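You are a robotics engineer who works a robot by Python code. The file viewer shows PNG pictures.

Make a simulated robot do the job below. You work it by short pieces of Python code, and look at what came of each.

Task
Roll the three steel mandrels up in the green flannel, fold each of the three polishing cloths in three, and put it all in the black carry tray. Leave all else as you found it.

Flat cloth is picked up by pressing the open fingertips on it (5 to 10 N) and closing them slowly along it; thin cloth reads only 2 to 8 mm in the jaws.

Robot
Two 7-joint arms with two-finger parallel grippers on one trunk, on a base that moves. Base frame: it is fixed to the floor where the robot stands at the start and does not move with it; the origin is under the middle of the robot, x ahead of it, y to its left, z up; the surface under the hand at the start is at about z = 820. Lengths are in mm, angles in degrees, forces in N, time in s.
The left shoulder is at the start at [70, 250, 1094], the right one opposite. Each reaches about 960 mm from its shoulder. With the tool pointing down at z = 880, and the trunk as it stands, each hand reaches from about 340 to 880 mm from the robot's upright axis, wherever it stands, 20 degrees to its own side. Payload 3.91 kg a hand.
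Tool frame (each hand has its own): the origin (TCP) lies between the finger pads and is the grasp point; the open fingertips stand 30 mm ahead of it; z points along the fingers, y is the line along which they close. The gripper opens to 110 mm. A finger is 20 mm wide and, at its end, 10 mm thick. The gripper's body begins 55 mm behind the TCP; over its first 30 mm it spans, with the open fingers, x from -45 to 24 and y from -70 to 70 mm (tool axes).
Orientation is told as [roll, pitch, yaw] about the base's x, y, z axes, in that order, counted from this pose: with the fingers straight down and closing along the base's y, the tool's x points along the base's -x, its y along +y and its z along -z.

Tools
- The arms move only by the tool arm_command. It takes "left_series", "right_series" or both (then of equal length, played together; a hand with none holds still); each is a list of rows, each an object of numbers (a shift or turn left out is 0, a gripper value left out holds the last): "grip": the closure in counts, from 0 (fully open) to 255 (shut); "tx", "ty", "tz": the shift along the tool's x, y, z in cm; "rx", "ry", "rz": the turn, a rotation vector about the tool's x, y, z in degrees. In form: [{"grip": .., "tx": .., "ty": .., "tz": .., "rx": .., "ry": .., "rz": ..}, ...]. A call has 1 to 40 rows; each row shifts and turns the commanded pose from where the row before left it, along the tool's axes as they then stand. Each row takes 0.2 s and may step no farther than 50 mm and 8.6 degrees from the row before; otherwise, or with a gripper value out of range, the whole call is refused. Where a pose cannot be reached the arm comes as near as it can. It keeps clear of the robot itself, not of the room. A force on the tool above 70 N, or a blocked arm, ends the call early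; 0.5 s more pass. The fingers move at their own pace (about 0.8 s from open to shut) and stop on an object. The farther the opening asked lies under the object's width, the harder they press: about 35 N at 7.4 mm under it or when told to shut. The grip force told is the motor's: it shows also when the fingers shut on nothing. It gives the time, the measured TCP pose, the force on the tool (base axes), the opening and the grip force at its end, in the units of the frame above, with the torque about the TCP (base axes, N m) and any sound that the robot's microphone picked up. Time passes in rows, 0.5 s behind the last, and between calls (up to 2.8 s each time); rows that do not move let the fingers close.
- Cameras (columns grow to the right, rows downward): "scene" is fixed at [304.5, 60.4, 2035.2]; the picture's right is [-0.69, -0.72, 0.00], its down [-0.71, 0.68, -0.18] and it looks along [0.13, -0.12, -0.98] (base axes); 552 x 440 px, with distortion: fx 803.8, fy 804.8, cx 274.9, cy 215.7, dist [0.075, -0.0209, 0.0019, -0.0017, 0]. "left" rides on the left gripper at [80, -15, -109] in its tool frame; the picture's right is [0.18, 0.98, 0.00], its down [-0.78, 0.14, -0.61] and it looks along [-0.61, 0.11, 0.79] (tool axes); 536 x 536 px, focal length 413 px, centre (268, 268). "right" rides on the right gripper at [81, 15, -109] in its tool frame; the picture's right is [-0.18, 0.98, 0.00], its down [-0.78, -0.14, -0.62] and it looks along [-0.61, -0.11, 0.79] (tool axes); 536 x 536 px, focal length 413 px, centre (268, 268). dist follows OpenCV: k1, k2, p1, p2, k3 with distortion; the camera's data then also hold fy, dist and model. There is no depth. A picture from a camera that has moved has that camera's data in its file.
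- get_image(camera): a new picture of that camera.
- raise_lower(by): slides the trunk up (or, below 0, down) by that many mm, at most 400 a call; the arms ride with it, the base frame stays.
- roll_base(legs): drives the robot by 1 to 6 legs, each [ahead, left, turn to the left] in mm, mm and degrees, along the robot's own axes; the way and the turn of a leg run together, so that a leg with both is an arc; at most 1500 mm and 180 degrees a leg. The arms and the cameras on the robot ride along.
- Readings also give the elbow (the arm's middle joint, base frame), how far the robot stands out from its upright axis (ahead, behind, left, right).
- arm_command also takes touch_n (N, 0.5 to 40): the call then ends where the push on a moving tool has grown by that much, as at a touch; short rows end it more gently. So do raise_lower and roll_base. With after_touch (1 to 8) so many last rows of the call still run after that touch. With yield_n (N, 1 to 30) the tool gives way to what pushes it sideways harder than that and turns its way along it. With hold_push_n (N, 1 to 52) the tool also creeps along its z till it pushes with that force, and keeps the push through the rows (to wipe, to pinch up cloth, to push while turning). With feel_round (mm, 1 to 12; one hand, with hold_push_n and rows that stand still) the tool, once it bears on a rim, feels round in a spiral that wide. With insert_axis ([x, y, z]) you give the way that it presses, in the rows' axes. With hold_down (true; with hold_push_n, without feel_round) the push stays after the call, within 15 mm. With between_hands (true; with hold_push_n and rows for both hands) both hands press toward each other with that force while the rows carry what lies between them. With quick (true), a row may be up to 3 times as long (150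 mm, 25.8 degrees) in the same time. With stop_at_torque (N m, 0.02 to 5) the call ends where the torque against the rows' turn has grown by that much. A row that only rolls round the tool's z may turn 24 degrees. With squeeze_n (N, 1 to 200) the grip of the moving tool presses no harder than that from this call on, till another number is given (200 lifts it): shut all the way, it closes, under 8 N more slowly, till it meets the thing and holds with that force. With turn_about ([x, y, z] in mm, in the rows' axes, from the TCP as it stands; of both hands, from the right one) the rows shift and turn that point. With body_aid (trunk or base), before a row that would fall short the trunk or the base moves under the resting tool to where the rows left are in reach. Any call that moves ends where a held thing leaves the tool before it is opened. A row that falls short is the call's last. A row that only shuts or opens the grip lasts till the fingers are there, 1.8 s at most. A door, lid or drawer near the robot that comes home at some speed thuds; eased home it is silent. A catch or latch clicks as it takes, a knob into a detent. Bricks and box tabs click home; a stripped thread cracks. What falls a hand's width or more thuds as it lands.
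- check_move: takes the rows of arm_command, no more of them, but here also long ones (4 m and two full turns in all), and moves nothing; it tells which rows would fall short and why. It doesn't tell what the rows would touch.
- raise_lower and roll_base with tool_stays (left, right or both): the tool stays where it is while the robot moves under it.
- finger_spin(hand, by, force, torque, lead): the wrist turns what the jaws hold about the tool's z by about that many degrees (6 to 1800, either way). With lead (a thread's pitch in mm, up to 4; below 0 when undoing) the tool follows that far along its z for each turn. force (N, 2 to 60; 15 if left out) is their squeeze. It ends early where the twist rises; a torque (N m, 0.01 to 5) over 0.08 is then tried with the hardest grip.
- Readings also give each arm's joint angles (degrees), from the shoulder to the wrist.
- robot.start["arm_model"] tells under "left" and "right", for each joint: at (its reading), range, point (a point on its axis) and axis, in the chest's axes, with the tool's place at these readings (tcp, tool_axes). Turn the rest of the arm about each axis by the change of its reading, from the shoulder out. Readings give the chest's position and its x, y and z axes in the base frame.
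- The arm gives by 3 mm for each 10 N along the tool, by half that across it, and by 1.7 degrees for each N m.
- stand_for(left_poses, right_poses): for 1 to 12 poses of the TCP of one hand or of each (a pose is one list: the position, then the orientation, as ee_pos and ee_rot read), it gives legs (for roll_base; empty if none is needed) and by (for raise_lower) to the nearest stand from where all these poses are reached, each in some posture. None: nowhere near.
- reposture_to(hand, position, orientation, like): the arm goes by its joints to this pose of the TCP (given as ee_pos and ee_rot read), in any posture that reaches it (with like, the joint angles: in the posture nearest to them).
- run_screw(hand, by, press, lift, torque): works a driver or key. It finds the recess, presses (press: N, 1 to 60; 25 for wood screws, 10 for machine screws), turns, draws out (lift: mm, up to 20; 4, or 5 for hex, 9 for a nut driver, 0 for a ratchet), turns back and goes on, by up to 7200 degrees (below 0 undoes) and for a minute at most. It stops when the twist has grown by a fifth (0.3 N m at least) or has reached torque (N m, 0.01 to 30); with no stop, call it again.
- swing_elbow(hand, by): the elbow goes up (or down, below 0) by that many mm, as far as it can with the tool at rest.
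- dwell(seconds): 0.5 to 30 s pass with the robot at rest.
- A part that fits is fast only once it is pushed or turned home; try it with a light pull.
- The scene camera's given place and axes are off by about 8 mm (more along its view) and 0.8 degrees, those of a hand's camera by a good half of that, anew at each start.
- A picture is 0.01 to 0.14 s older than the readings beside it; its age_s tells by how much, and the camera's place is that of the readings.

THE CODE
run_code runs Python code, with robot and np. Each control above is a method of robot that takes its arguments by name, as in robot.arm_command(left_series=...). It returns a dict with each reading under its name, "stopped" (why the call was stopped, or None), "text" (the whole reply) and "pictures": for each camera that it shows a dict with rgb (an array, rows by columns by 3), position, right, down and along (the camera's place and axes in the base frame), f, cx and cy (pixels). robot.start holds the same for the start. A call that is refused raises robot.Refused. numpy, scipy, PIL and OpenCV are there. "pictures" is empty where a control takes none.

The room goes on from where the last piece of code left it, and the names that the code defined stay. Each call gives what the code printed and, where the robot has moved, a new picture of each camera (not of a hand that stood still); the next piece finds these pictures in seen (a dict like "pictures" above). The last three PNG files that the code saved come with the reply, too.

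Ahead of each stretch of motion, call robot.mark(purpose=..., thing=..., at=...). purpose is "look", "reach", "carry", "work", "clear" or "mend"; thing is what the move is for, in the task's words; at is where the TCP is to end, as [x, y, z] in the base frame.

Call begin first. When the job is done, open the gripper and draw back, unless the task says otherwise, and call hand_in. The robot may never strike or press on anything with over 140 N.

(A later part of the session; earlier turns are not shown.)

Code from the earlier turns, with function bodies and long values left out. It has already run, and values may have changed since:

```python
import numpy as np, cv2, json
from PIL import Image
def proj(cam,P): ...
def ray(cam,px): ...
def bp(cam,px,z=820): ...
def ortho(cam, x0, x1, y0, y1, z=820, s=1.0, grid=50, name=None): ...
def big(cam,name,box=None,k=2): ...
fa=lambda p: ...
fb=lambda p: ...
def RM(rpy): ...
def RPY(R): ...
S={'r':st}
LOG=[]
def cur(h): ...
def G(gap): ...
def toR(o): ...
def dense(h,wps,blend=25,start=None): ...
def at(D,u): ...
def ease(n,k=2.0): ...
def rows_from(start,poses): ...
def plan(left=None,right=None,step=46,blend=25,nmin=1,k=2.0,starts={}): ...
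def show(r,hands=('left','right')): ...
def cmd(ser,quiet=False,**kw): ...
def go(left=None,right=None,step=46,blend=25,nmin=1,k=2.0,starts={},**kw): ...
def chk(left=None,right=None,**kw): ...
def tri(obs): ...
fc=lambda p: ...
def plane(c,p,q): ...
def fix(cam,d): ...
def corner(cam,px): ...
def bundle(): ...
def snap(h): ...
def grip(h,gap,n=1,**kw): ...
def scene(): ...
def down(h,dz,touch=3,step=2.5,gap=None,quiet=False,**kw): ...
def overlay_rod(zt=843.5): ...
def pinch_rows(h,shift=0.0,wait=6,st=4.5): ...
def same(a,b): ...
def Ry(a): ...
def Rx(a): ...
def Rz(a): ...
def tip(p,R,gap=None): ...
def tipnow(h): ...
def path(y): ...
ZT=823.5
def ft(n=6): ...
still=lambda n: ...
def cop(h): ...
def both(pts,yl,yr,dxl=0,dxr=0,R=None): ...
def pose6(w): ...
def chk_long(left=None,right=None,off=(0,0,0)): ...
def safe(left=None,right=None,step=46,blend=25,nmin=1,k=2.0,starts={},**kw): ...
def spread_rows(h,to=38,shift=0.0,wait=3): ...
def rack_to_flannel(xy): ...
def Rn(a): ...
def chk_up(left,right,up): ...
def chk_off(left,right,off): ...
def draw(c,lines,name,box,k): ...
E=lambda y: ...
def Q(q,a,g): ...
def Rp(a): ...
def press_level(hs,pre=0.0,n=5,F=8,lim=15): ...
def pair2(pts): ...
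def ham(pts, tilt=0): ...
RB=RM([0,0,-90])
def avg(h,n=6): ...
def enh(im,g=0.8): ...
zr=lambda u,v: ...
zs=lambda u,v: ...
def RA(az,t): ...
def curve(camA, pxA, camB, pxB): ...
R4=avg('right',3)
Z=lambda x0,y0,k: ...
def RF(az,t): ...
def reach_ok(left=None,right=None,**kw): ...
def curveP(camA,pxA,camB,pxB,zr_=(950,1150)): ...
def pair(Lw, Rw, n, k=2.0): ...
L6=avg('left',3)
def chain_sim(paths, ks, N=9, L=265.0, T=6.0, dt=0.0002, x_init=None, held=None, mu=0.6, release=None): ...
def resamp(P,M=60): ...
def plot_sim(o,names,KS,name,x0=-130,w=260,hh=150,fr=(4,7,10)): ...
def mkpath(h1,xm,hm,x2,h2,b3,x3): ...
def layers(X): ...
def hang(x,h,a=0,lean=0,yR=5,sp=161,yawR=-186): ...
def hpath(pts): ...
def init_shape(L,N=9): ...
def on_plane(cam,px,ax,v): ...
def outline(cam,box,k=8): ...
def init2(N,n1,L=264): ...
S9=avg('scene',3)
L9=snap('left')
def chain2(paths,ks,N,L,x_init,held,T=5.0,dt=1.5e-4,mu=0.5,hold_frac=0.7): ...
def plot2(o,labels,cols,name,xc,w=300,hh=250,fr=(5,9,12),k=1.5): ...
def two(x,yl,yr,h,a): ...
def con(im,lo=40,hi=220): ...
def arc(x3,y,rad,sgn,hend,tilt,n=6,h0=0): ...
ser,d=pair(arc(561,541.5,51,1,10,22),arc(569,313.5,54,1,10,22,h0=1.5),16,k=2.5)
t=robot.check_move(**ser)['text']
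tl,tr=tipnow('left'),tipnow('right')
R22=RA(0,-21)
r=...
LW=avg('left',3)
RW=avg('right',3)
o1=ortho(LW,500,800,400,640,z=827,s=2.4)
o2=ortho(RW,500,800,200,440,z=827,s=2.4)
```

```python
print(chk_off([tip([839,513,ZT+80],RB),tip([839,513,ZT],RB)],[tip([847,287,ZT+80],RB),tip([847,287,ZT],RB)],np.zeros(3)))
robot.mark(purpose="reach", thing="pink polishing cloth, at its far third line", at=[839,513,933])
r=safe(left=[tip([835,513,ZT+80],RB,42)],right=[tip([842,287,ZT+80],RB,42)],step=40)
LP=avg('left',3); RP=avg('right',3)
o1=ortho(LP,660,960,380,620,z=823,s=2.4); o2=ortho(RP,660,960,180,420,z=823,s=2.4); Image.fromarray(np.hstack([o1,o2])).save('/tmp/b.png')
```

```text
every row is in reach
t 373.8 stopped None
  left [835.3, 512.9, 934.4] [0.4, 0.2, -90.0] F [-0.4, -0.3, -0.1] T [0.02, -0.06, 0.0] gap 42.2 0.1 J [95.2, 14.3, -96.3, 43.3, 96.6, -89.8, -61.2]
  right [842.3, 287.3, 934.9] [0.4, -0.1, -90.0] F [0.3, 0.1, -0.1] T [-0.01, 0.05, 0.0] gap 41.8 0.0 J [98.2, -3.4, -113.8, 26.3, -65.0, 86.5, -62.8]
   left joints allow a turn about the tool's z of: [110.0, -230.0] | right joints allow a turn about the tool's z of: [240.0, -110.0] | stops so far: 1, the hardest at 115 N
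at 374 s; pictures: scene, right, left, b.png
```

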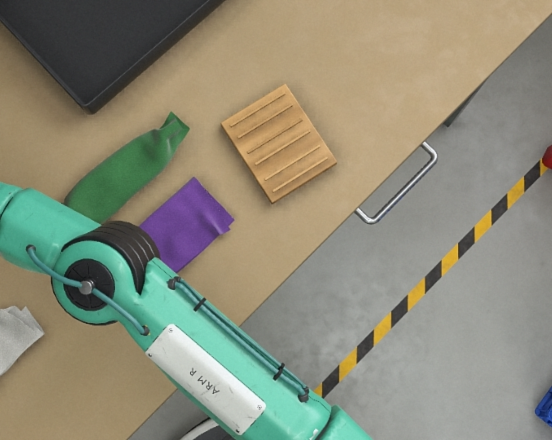

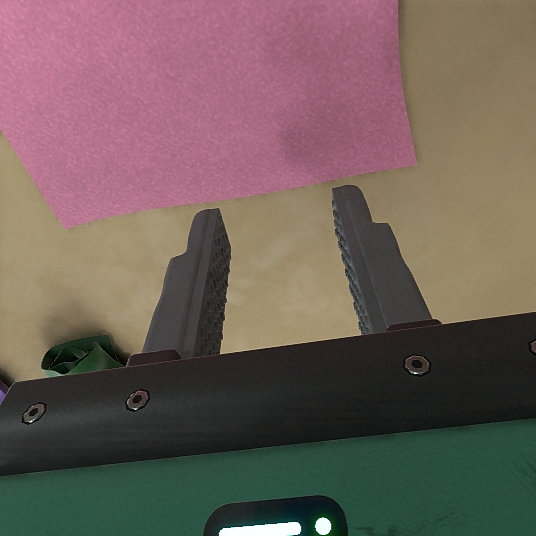

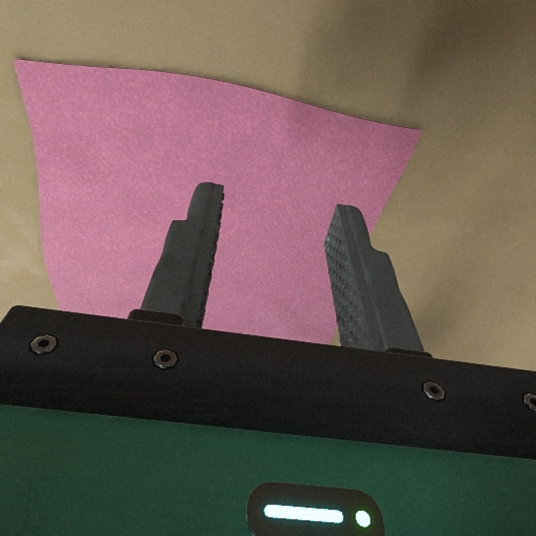

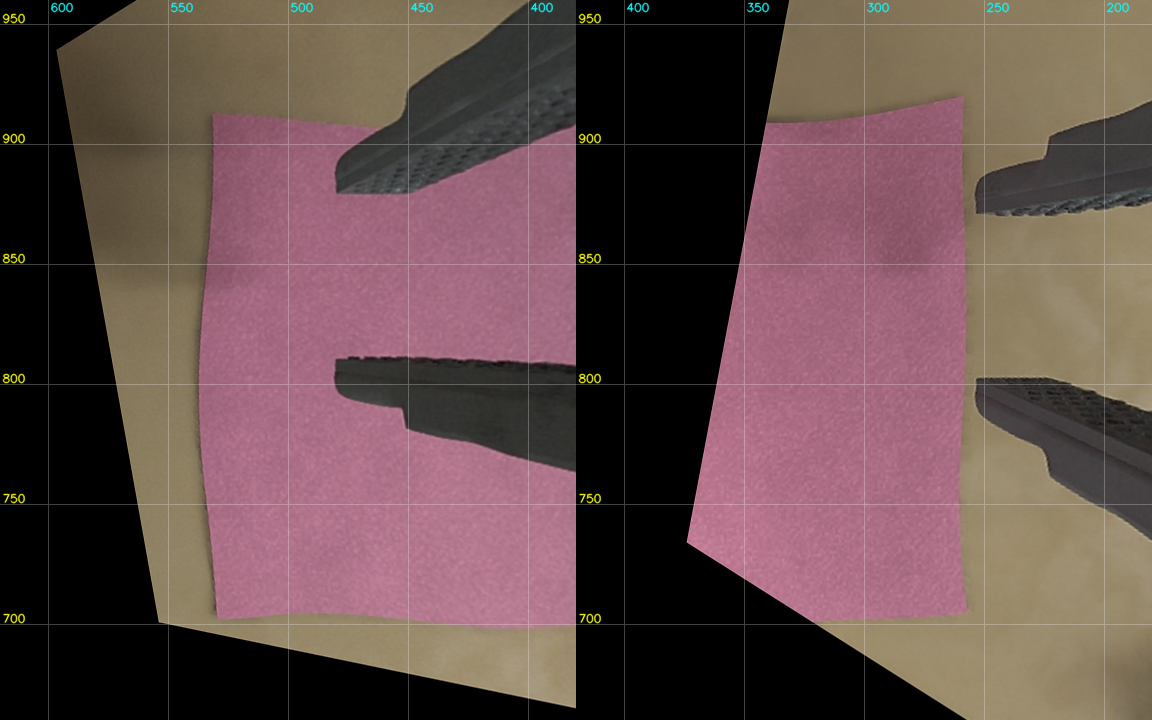

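```python
TARE={}
def tare(hs):
    for h in hs: TARE[h]=(np.array(S['r'][h+'_ft_force']),np.array(S['r'][h+'_torque']))
def cop(h):
    r=S['r']; p,R=cur(h); F=np.array(r[h+'_ft_force'])-TARE[h][0]; T=np.array(r[h+'_torque'])-TARE[h][1]
    f=R.T@F; t=R.T@T
    return round(float((t[0]+0.03*f[1])/f[2]*1000),1) if abs(f[2])>1 else np.nan
robot.mark(purpose="reach", thing="pink polishing cloth, at its far third line", at=[842,511,853])
r=safe(left=[tip([842,511,ZT+25],RB,44),tip([842,511,ZT+4],RB,44)],right=[tip([844.5,282,ZT+27],RB,44),tip([844.5,282,ZT+5],RB,44)],step=30,k=3)
tare(['left','right'])
robot.mark(purpose="work", thing="pink polishing cloth: pinch up a ridge along the third line", at=[822,511,853])
r=press_level(['left','right'],pre=3.0,n=5,F=8); show(r,['left','right'])
if all(abs(cop(h))<17 for h in ('left','right')):
    r=cmd(same(pinch_rows('left',shift=-1,wait=0,st=3.5),pinch_rows('right',shift=-1,wait=0,st=3.5)),hold_push_n=8)
    if min(r['left_finger_force'],r['right_finger_force'])<25:
        r=cmd({h+'_series':[dict(grip=255),dict(tz=0.0)] for h in ('left','right')},squeeze_n=30)
LP=avg('left',3); RP=avg('right',3)
o1=ortho(LP,660,960,380,620,z=823,s=2.4); o2=ortho(RP,660,960,180,420,z=823,s=2.4); Image.fromarray(np.hstack([o1,o2])).save('/tmp/b.png')
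```

```text
t 375.6 stopped None
  left [842.6, 511.2, 858.1] [0.4, 0.3, -89.9] F [-0.4, -0.3, -0.4] T [0.04, -0.06, 0.01] gap 42.2 0.1 J [89.8, 12.3, -98.4, 39.4, 95.9, -84.0, -63.0]
  right [845.7, 282.2, 858.7] [0.2, -0.2, -90.0] F [0.2, -0.3, -0.4] T [0.04, 0.04, 0.01] gap 44.8 0.0 J [92.1, -4.0, -114.7, 24.0, -66.7, 81.6, -64.1]
   left joints allow a turn about the tool's z of: [100.0, -230.0] | right joints allow a turn about the tool's z of: [240.0, -100.0] | stops so far: 1, the hardest at 115 N
cop {'left': -19.8, 'right': -13.3} [8.2, 8.5] [852.3, 857.1]
cop {'left': -22.0, 'right': -16.4} [9.0, 6.7] [852.3, 857.1]
cop {'left': -4.3, 'right': -15.7}
t 378.9 stopped None
  left [841.8, 511.9, 852.3] [0.1, -0.1, -89.9] F [-1.4, -0.6, 8.5] T [0.08, 0.01, 0.0] gap 42.2 0.1 J [88.9, 11.9, -97.9, 38.1, 95.7, -83.9, -63.8]
  right [844.7, 282.6, 857.1] [0.3, -0.2, -90.2] F [0.9, -0.5, 7.9] T [0.02, 0.15, 0.01] gap 44.5 0.2 J [91.5, -4.6, -114.6, 22.7, -66.8, 81.8, -64.6]
   left joints allow a turn about the tool's z of: [100.0, -230.0] | right joints allow a turn about the tool's z of: [240.0, -100.0] | stops so far: 1, the hardest at 115 N
t 381.7 stopped None
  left [824.0, 511.0, 852.2] [0.2, 0.1, -89.7] F [3.1, -0.7, 7.1] T [0.06, -0.14, 0.0] gap 8.6 32.2 J [89.4, 15.8, -97.8, 47.0, 94.7, -83.4, -58.6]
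  right [825.8, 282.5, 857.0] [0.8, -0.1, -90.1] F [3.5, 0.9, 8.5] T [-0.02, -0.05, 0.03] gap 4.2 6.3 J [94.6, 1.5, -115.0, 37.7, -67.8, 78.0, -57.0]
   left joints allow a turn about the tool's z of: [110.0, -230.0] | right joints allow a turn about the tool's z of: [230.0, -110.0] | stops so far: 1, the hardest at 115 N
t 382.2 stopped None
  left [824.0, 511.0, 852.2] [0.2, 0.1, -89.7] F [2.9, -0.7, 7.1] T [0.09, -0.15, 0.01] gap 8.6 31.7 J [89.4, 15.8, -97.8, 47.1, 94.7, -83.5, -58.6]
  right [824.8, 282.6, 856.8] [1.0, -0.1, -90.1] F [3.7, 0.6, 7.0] T [-0.04, 0.02, 0.03] gap 2.2 33.9 J [94.8, 1.9, -115.1, 38.6, -68.0, 77.6, -56.4]
   left joints allow a turn about the tool's z of: [110.0, -230.0] | right joints allow a turn about the tool's z of: [230.0, -110.0] | stops so far: 1, the hardest at 115 N
at 382 s; pictures: scene, right, left, b.png
```

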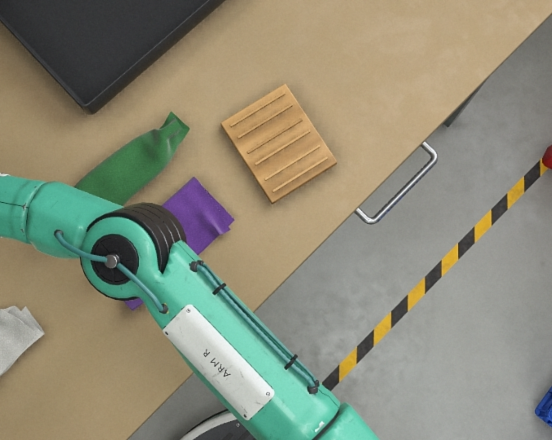

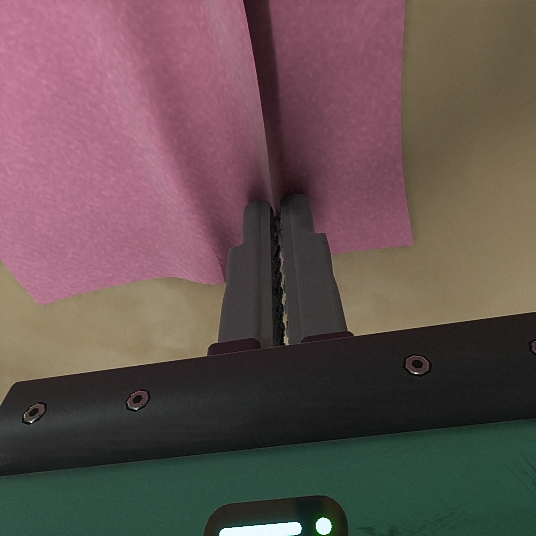

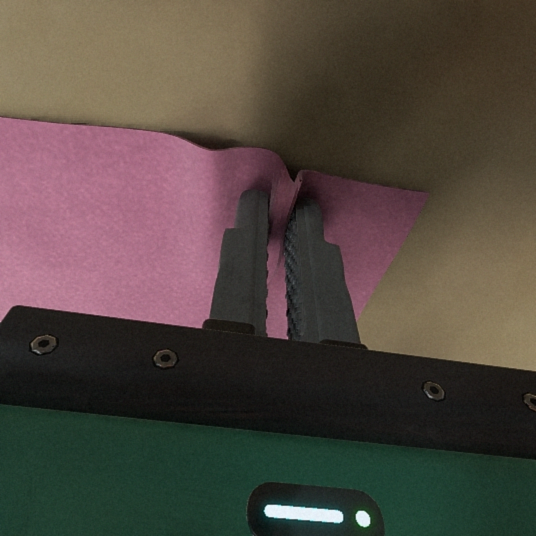

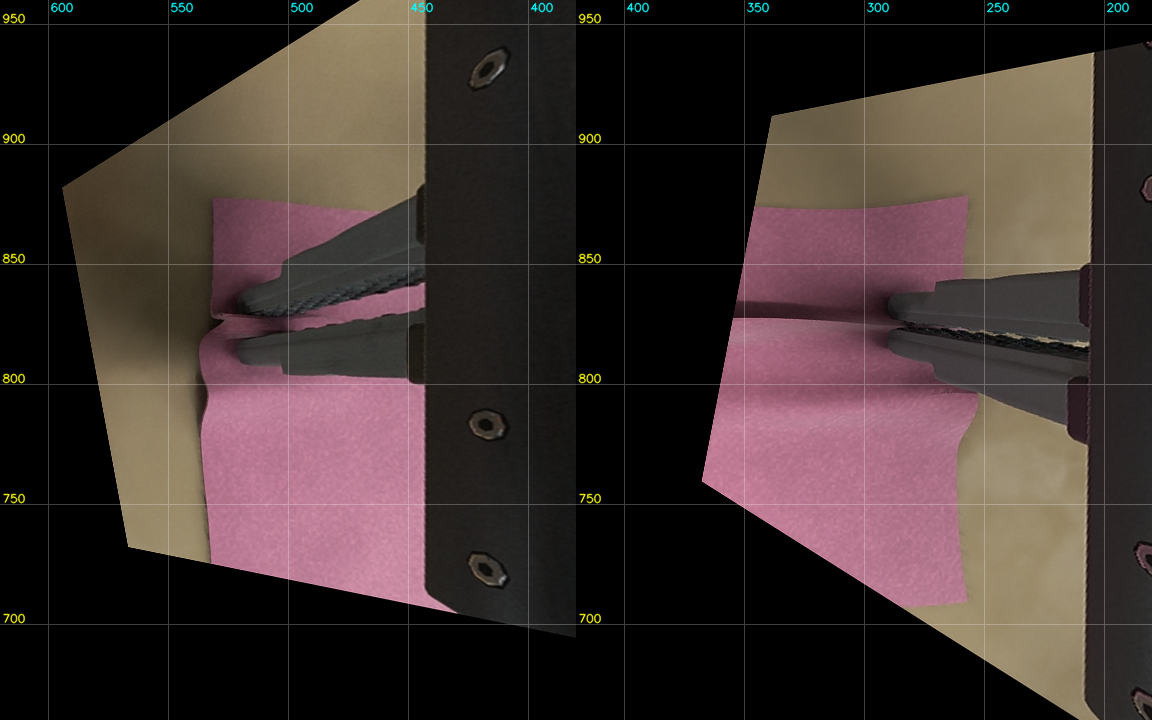

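```python
r=cmd({'left_series':[dict(tz=-0.15),dict(tz=-0.1),dict(grip=255),dict(tz=0.0)],'right_series':[dict(tz=-0.15),dict(tz=-0.1),dict(grip=255),dict(tz=0.0)]},squeeze_n=34)
LP=avg('left',3); RP=avg('right',3)
a=cv2.resize(LP['rgb'][120:330,190:380],None,fx=4,fy=4,interpolation=cv2.INTER_CUBIC); b=cv2.resize(RP['rgb'][100:310,180:370],None,fx=4,fy=4,interpolation=cv2.INTER_CUBIC)
Image.fromarray(con(np.hstack([a,b]),10,190)).save('/tmp/a.png')
```

```text
t 383.1 stopped None
  left [823.5, 510.8, 852.3] [-0.1, 0.1, -89.7] F [0.0, -0.6, 3.1] T [0.06, -0.04, 0.03] gap 8.6 31.9 J [89.4, 15.8, -97.7, 47.0, 94.8, -83.7, -58.6]
  right [824.8, 282.7, 856.9] [0.9, -0.1, -90.1] F [2.1, 0.1, 3.2] T [-0.02, 0.07, 0.02] gap 2.2 34.4 J [94.8, 1.8, -115.1, 38.4, -67.9, 77.8, -56.5]
   left joints allow a turn about the tool's z of: [110.0, -230.0] | right joints allow a turn about the tool's z of: [230.0, -110.0] | stops so far: 1, the hardest at 115 N
at 383 s; pictures: scene, a.png
```

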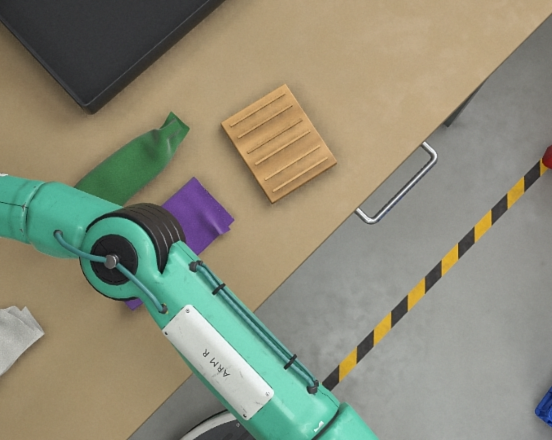

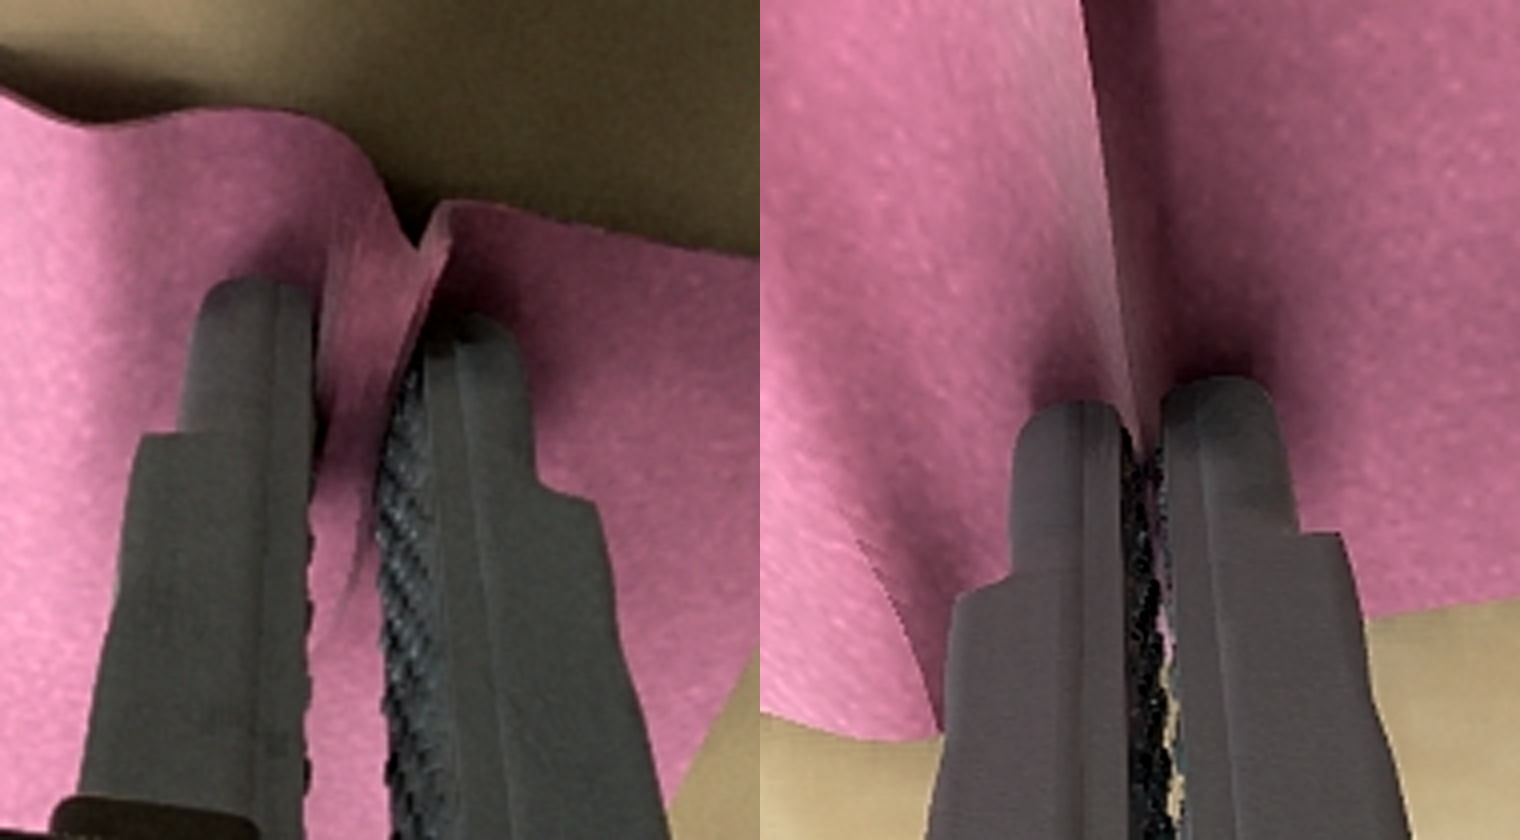

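```python
robot.mark(purpose="work", thing="pink polishing cloth: fold in three", at=[709,511,860])
ser,d=pair(arc(774,511.5,54,-1,11,25),arc(778,282,52,-1,11,25,h0=3),16,k=2.5); t=robot.check_move(**ser)['text']; print(t)
if 'every row is in reach' in t:
    r=cmd(ser)
    LP=avg('left',3); RP=avg('right',3)
    o1=ortho(LP,620,860,380,620,z=827,s=2.4); o2=ortho(RP,620,860,180,420,z=827,s=2.4); Image.fromarray(np.hstack([o1,o2])).save('/tmp/b.png')
```

```text
every row is in reach
t 386.8 stopped None
  left [707.4, 512.5, 858.5] [25.3, -0.1, -90.1] F [-0.4, -2.0, -0.1] T [0.02, -0.06, 0.02] gap 8.6 32.2 J [93.9, 37.5, -103.8, 99.6, 66.9, -67.2, -21.1]
  right [713.6, 281.2, 862.4] [24.8, 0.0, -89.8] F [0.0, 0.5, -0.9] T [0.17, 0.01, 0.07] gap 2.2 34.0 J [110.3, 16.4, -126.6, 92.5, -97.8, 52.4, -9.9]
   left joints allow a turn about the tool's z of: [150.0, -260.0] | right joints allow a turn about the tool's z of: [190.0, -160.0] | stops so far: 1, the hardest at 115 N
at 387 s; pictures: scene, right, left, b.png
```

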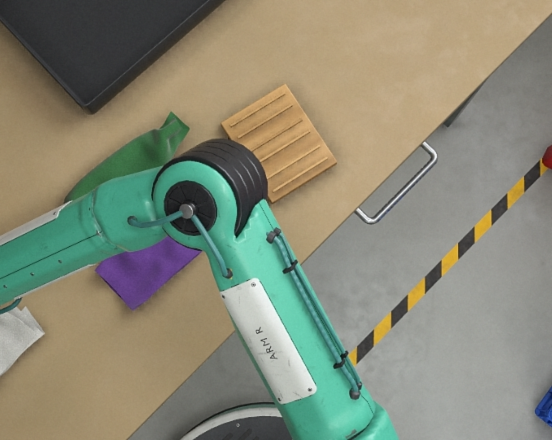

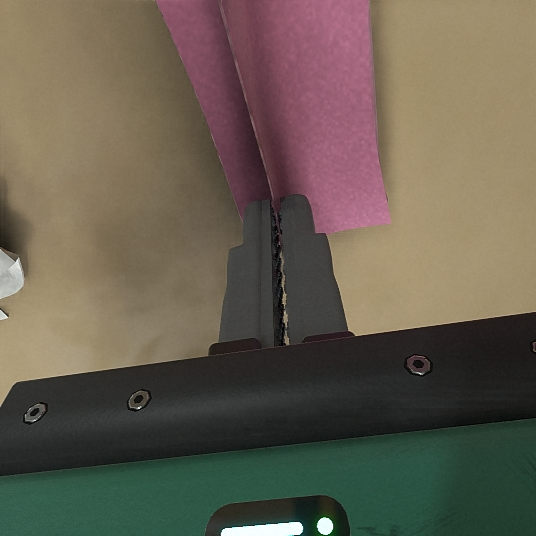

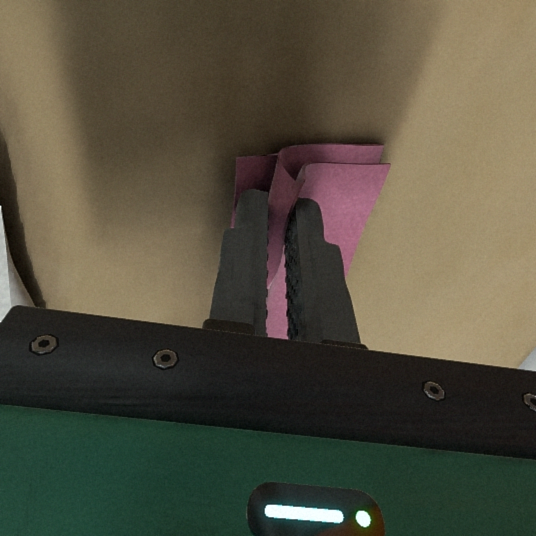

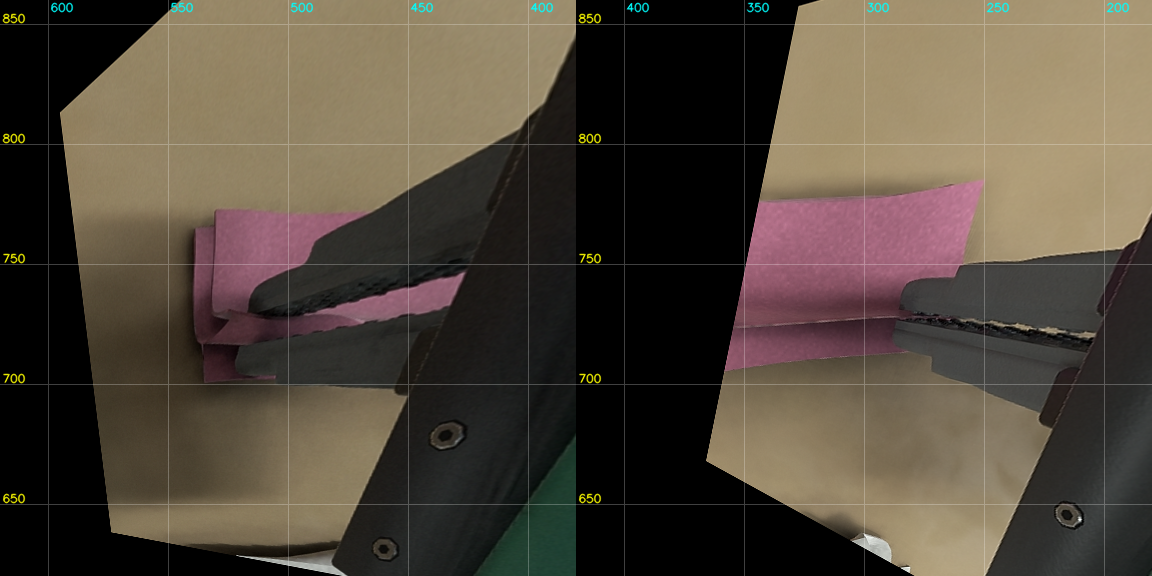

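```python
robot.mark(purpose="clear", thing="pink polishing cloth, folded in three", at=[700,513,890])
tl,tr=tipnow('left'),tipnow('right'); R25=RA(0,25)
r=safe(left=[tip(tl+[-3,0,4],R25,18),tip(tl+[-7,0,8],R25,24)],right=[tip(tr+[-3,0,4],R25,14),tip(tr+[-7,0,8],R25,20)],step=5,blend=3,squeeze_n=200,quiet=True)
robot.mark(purpose="reach", thing="both ends of the folded pink polishing cloth", at=[738,520,915])
r=safe(left=[tip(tl+[-14,0,38],RA(0,20),32),tip([728,518,ZT+68],RM([0,0,-45]),44),tip([738,520,ZT+62],RM([0,0,0]),50)],right=[tip(tr+[-14,0,38],RA(0,20),32),tip([735,276,ZT+70],RM([0,0,-45]),44),tip([746,273,ZT+64],RM([0,0,0]),50)],step=36,blend=20)
LP=avg('left',3); RP=avg('right',3)
o1=ortho(LP,660,860,380,620,z=827,s=2.6); o2=ortho(RP,660,860,180,420,z=827,s=2.6); Image.fromarray(np.hstack([o1,o2])).save('/tmp/b.png')
```

```text
t 392.8 stopped None
  left [738.3, 519.3, 916.0] [-0.7, -0.4, 0.0] F [-0.5, -0.6, -0.5] T [0.07, -0.05, 0.0] gap 50.8 0.1 J [97.2, 29.3, -99.2, 75.6, 97.5, -85.2, 45.7]
  right [746.7, 273.1, 917.4] [-0.1, -0.4, 0.2] F [0.2, -0.2, -0.2] T [0.02, 0.04, 0.0] gap 50.2 0.0 J [102.8, 14.7, -110.0, 67.5, -72.5, 79.4, -131.1]
   left joints allow a turn about the tool's z of: [210.0, -130.0] | right joints allow a turn about the tool's z of: [310.0, -40.0] | stops so far: 1, the hardest at 115 N
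at 393 s; pictures: scene, right, left, b.png
```

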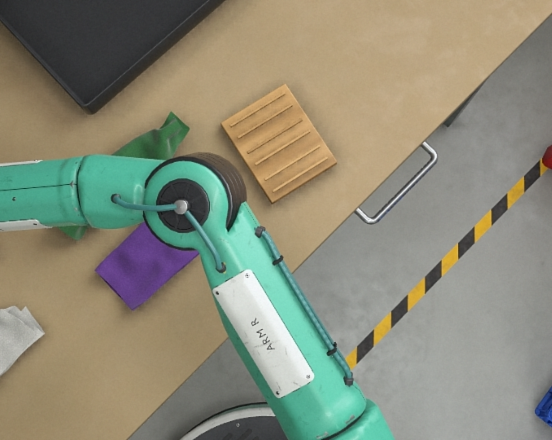

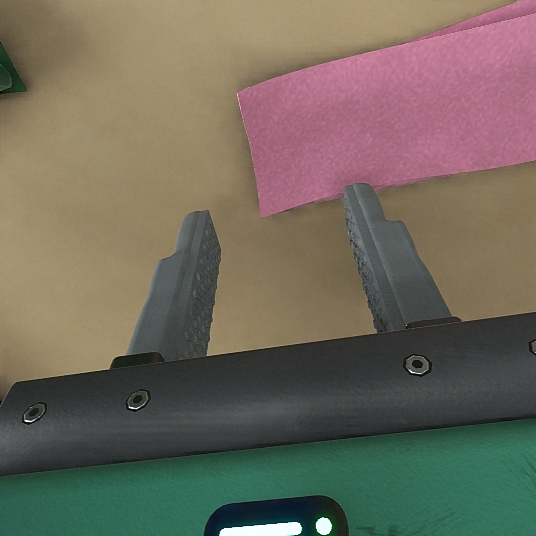

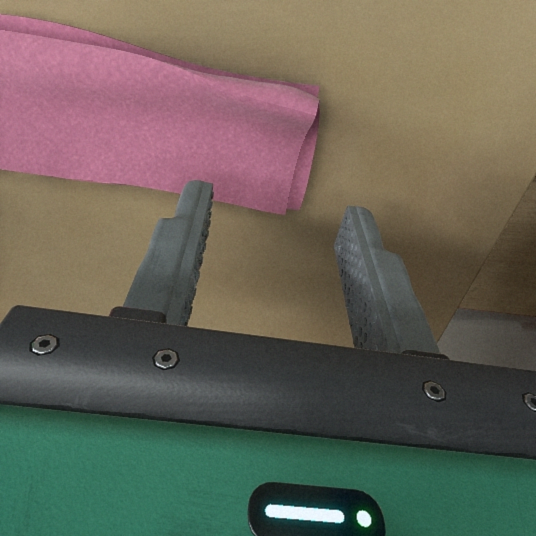

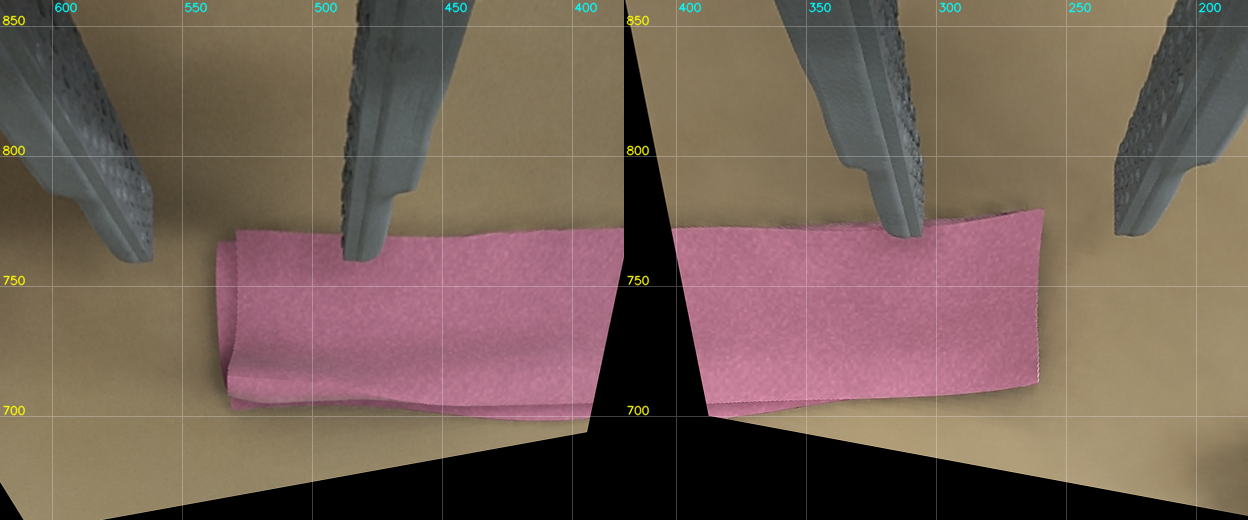

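```python
robot.mark(purpose="reach", thing="both ends of the folded pink polishing cloth", at=[743,517,854])
RLp=Rx(-2.8)@RM([0,0,0]); RRp=Rx(2.5)@RM([0,0,0])
r=safe(left=[tip([743,516,ZT+25],RLp,50),tip([743,516,ZT+5],RLp,50)],right=[tip([751,281,ZT+28],RRp,50),tip([751,281,ZT+8],RRp,50)],step=22,k=3)
tare(['left','right'])
r=cmd({h+'_series':[dict(tz=0.15)]*2+still(5) for h in ('left','right')},hold_push_n=8); print(cop('left'),cop('right'))
```

```text
t 394.7 stopped None
  left [742.7, 518.3, 859.0] [-2.5, -0.2, 0.0] F [-0.3, -0.4, -0.3] T [0.02, -0.03, 0.01] gap 50.8 0.1 J [91.8, 29.1, -99.1, 74.1, 95.3, -80.5, 44.4]
  right [750.5, 280.8, 862.3] [2.1, 0.0, 0.1] F [0.4, -0.3, 0.1] T [0.04, 0.06, 0.01] gap 50.2 0.0 J [98.1, 13.8, -111.0, 65.7, -73.4, 74.4, -131.9]
   left joints allow a turn about the tool's z of: [210.0, -130.0] | right joints allow a turn about the tool's z of: [310.0, -40.0] | the left forearm leant on something, up to 9 N | stops so far: 1, the hardest at 115 N
t 396.2 stopped None
  left [742.1, 518.7, 852.5] [-2.5, -0.3, 0.0] F [-1.4, 1.9, 7.9] T [0.04, 0.01, -0.02] gap 50.8 0.2 J [91.0, 28.9, -99.0, 73.7, 94.8, -80.1, 44.3]
  right [750.0, 281.3, 855.6] [2.2, -0.1, 0.1] F [-1.0, -0.9, 8.1] T [0.05, 0.06, -0.01] gap 50.4 0.5 J [97.4, 13.6, -111.1, 65.3, -73.7, 73.9, -132.0]
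   left joints allow a turn about the tool's z of: [210.0, -130.0] | right joints allow a turn about the tool's z of: [310.0, -40.0] | the left forearm leant on something, up to 6 N | stops so far: 1, the hardest at 115 N
-4.4 2.5
at 396 s; pictures: scene, right, left
```

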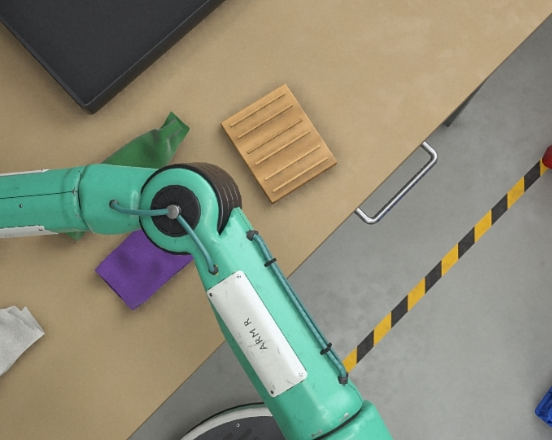

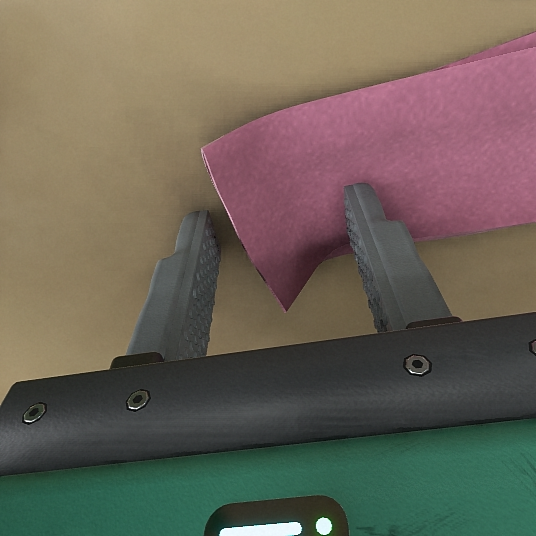

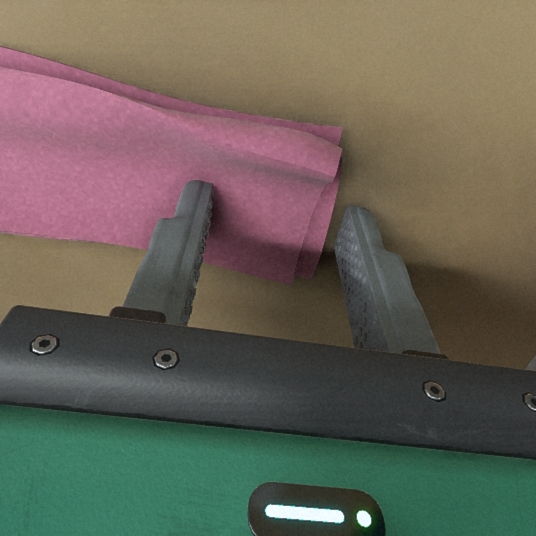

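```python
for q in LOG:
    for l in q['text'].split('\n'):
        if 'leant' in l or 'sound' in l: print(q['time'] if 'time' in q else '',l,q.get('left_elbow'))
print(S['r']['text'])
for q in LOG[-16:]: print(q.get('time'),q.get('left_elbow'),q.get('left_ee_pos'))
Image.fromarray(enh(cv2.resize(LP['rgb'][100:400,336:536],None,fx=3,fy=3,interpolation=cv2.INTER_CUBIC),.6)).save('/tmp/a.png')
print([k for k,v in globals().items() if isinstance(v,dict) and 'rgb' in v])
```

```text
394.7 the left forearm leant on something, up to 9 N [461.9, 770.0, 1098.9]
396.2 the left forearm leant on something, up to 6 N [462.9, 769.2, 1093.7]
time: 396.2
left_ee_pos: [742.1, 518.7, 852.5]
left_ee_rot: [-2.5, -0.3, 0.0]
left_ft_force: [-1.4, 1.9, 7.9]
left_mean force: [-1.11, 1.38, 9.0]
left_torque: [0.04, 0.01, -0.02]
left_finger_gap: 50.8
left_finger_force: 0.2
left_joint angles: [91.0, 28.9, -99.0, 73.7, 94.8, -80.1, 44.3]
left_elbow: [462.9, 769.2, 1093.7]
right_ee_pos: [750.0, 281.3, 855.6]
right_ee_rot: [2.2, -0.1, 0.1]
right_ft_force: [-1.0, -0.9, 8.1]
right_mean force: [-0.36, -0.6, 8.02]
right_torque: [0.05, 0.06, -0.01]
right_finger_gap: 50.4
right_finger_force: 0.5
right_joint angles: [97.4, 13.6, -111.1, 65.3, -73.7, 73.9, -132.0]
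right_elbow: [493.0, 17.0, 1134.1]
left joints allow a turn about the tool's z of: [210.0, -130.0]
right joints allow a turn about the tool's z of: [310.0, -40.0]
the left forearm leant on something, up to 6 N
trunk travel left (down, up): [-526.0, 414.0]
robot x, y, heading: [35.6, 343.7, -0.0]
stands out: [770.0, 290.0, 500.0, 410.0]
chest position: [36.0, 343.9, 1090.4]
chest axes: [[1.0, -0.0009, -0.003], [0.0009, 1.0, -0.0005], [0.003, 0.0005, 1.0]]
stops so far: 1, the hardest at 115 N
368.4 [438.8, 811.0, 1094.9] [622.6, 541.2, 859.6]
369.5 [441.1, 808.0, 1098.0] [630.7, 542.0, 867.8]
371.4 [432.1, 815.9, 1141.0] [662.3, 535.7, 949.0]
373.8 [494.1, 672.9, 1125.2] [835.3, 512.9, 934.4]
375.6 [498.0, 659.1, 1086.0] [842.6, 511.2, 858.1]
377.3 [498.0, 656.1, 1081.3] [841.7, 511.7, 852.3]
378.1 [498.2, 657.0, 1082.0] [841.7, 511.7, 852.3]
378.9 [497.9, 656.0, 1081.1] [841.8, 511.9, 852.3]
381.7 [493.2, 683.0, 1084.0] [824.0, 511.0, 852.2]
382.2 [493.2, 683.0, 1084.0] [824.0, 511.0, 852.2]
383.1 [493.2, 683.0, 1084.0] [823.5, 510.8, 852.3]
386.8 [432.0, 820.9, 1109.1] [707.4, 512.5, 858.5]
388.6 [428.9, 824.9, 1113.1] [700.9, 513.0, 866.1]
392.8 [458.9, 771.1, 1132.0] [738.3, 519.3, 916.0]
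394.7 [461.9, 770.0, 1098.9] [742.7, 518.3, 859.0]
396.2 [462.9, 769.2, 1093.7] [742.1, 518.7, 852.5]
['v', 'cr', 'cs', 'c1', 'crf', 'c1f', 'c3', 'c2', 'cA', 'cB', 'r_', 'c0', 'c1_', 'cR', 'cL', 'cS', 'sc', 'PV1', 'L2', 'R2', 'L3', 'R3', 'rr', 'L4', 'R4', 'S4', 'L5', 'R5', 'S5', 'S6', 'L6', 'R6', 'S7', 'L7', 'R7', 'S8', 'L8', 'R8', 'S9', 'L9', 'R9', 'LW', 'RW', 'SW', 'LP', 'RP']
at 396 s; pictures: a.png
```

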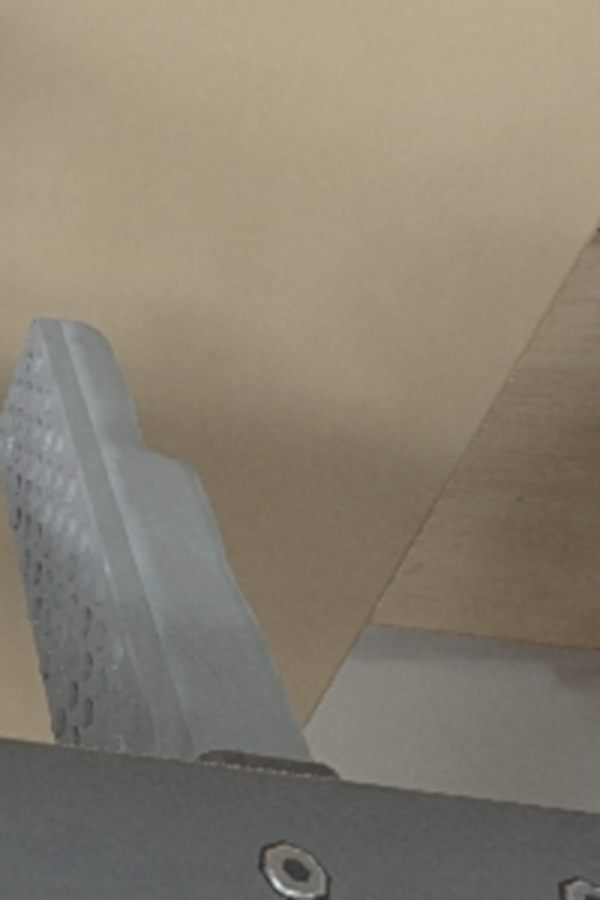

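```python
robot.mark(purpose="mend", thing="left forearm: lift it clear of the furniture beside the table", at=[742,519,853])
r=robot.swing_elbow(hand='left',by=70); S['r']=r; LOG.append(r); show(r,['left','right']); print(r['left_elbow'],cop('left'),cop('right'))
print([l for l in r['text'].split('\n') if not l.startswith(('left_','right_','chest','robot','stands','trunk'))])
```

```text
t 397.3 stopped None
  left [742.7, 517.8, 852.6] [-2.7, -0.3, -0.1] F [-1.4, -1.9, 8.2] T [0.05, 0.02, -0.01] gap 50.5 0.0 J [102.4, 25.4, -119.5, 73.7, 110.2, -68.5, 41.6]
  right [750.3, 281.3, 855.6] [2.3, -0.2, 0.2] F [0.3, 0.8, 8.3] T [0.02, 0.06, 0.07] gap 50.2 0.0 J [97.2, 13.6, -110.9, 65.2, -73.9, 73.9, -132.1]
   stops so far: 1, the hardest at 115 N
[465.0, 749.0, 1160.9] 10.5 -7.5
['time: 397.3', 'stops so far: 1, the hardest at 115 N']
at 397 s; pictures: scene
```

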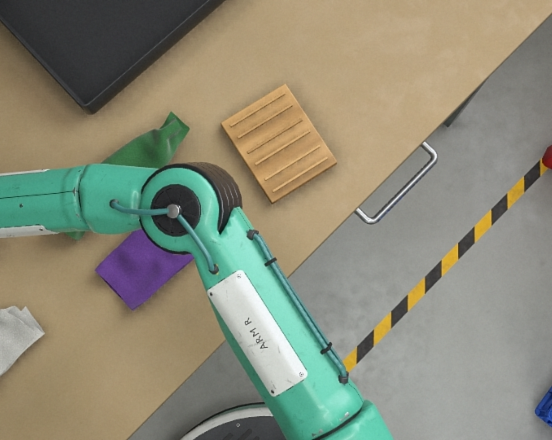

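```python
robot.mark(purpose="work", thing="folded pink polishing cloth: pinch up both ends", at=[743,494,854])
r=cmd(same(pinch_rows('left',shift=-1,wait=0,st=4),pinch_rows('right',shift=1,wait=0,st=4)),hold_push_n=7,squeeze_n=32)
LP=avg('left',3); RP=avg('right',3)
a=cv2.resize(LP['rgb'][90:340,170:380],None,fx=3.5,fy=3.5,interpolation=cv2.INTER_CUBIC); b=cv2.resize(RP['rgb'][90:340,170:380],None,fx=3.5,fy=3.5,interpolation=cv2.INTER_CUBIC)
Image.fromarray(con(np.hstack([b,a]),10,190)).save('/tmp/a.png')
```

```text
t 400.1 stopped None
  left [742.8, 497.0, 853.8] [-2.7, -0.2, -0.1] F [-0.2, 2.1, 5.4] T [0.1, -0.05, 0.02] gap 5.8 6.2 J [102.0, 23.4, -118.6, 73.0, 110.1, -69.0, 43.1]
  right [750.5, 302.8, 856.4] [2.3, 0.1, -0.3] F [0.3, -2.6, 8.5] T [0.02, -0.02, 0.0] gap 3.4 35.0 J [96.8, 11.1, -110.3, 63.2, -73.7, 74.5, -131.0]
   left joints allow a turn about the tool's z of: [210.0, -140.0] | right joints allow a turn about the tool's z of: [310.0, -40.0] | stops so far: 1, the hardest at 115 N
at 400 s; pictures: scene, right, left, a.png
```

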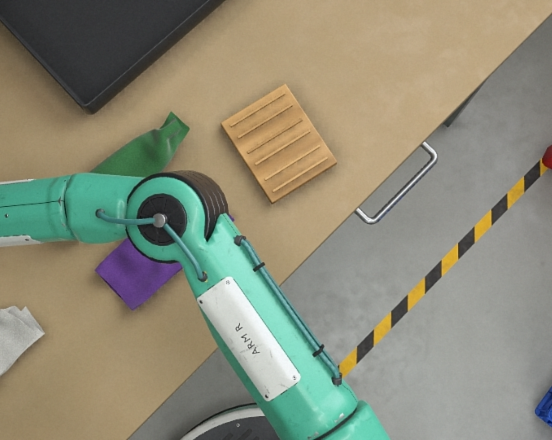

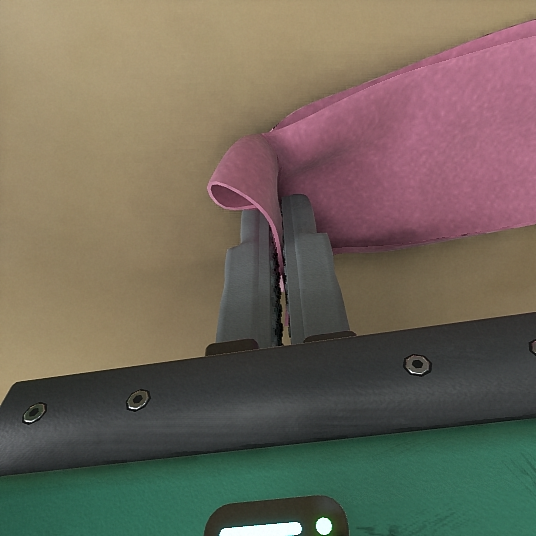

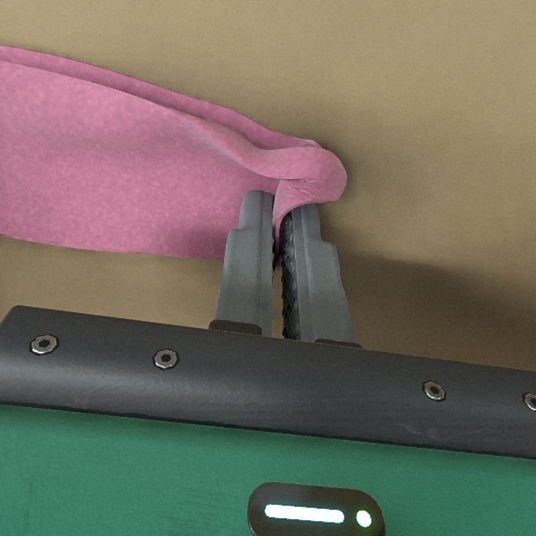

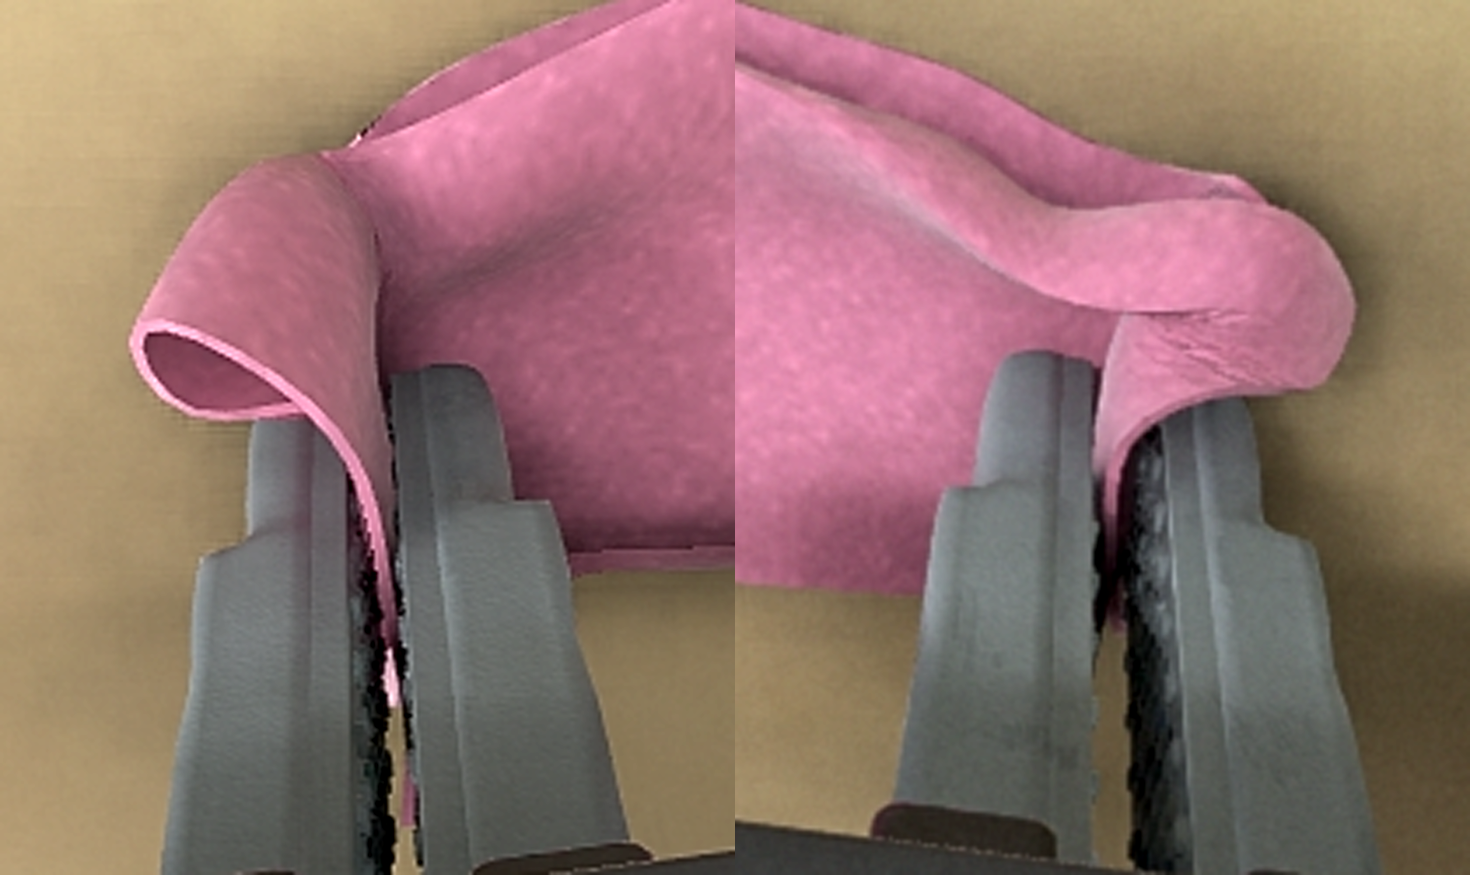

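```python
r=cmd({'left_series':[dict(grip=255),dict(tz=0.0)]},squeeze_n=28)
ims=[enh(ortho(c,740,1100,-420,60,z=865,s=1.25,grid=50),.5) for c in (S9,L6,L9,R4)]
Image.fromarray(np.vstack([np.hstack(ims[:2]),np.hstack(ims[2:])])).save('/tmp/a.png')
Image.fromarray(enh(ortho(S9,740,1030,-270,50,z=865,s=3.2,grid=50),.5)).save('/tmp/b.png')
```

```text
t 400.6 stopped None
  left [742.9, 497.1, 853.8] [-2.6, -0.3, -0.1] F [-1.5, 2.3, 5.6] T [0.03, -0.01, 0.0] gap 3.8 29.5 J [102.0, 23.4, -118.6, 73.0, 110.0, -69.0, 43.1]
   left joints allow a turn about the tool's z of: [210.0, -140.0] | stops so far: 1, the hardest at 115 N
at 401 s; pictures: scene, a.png, b.png
```

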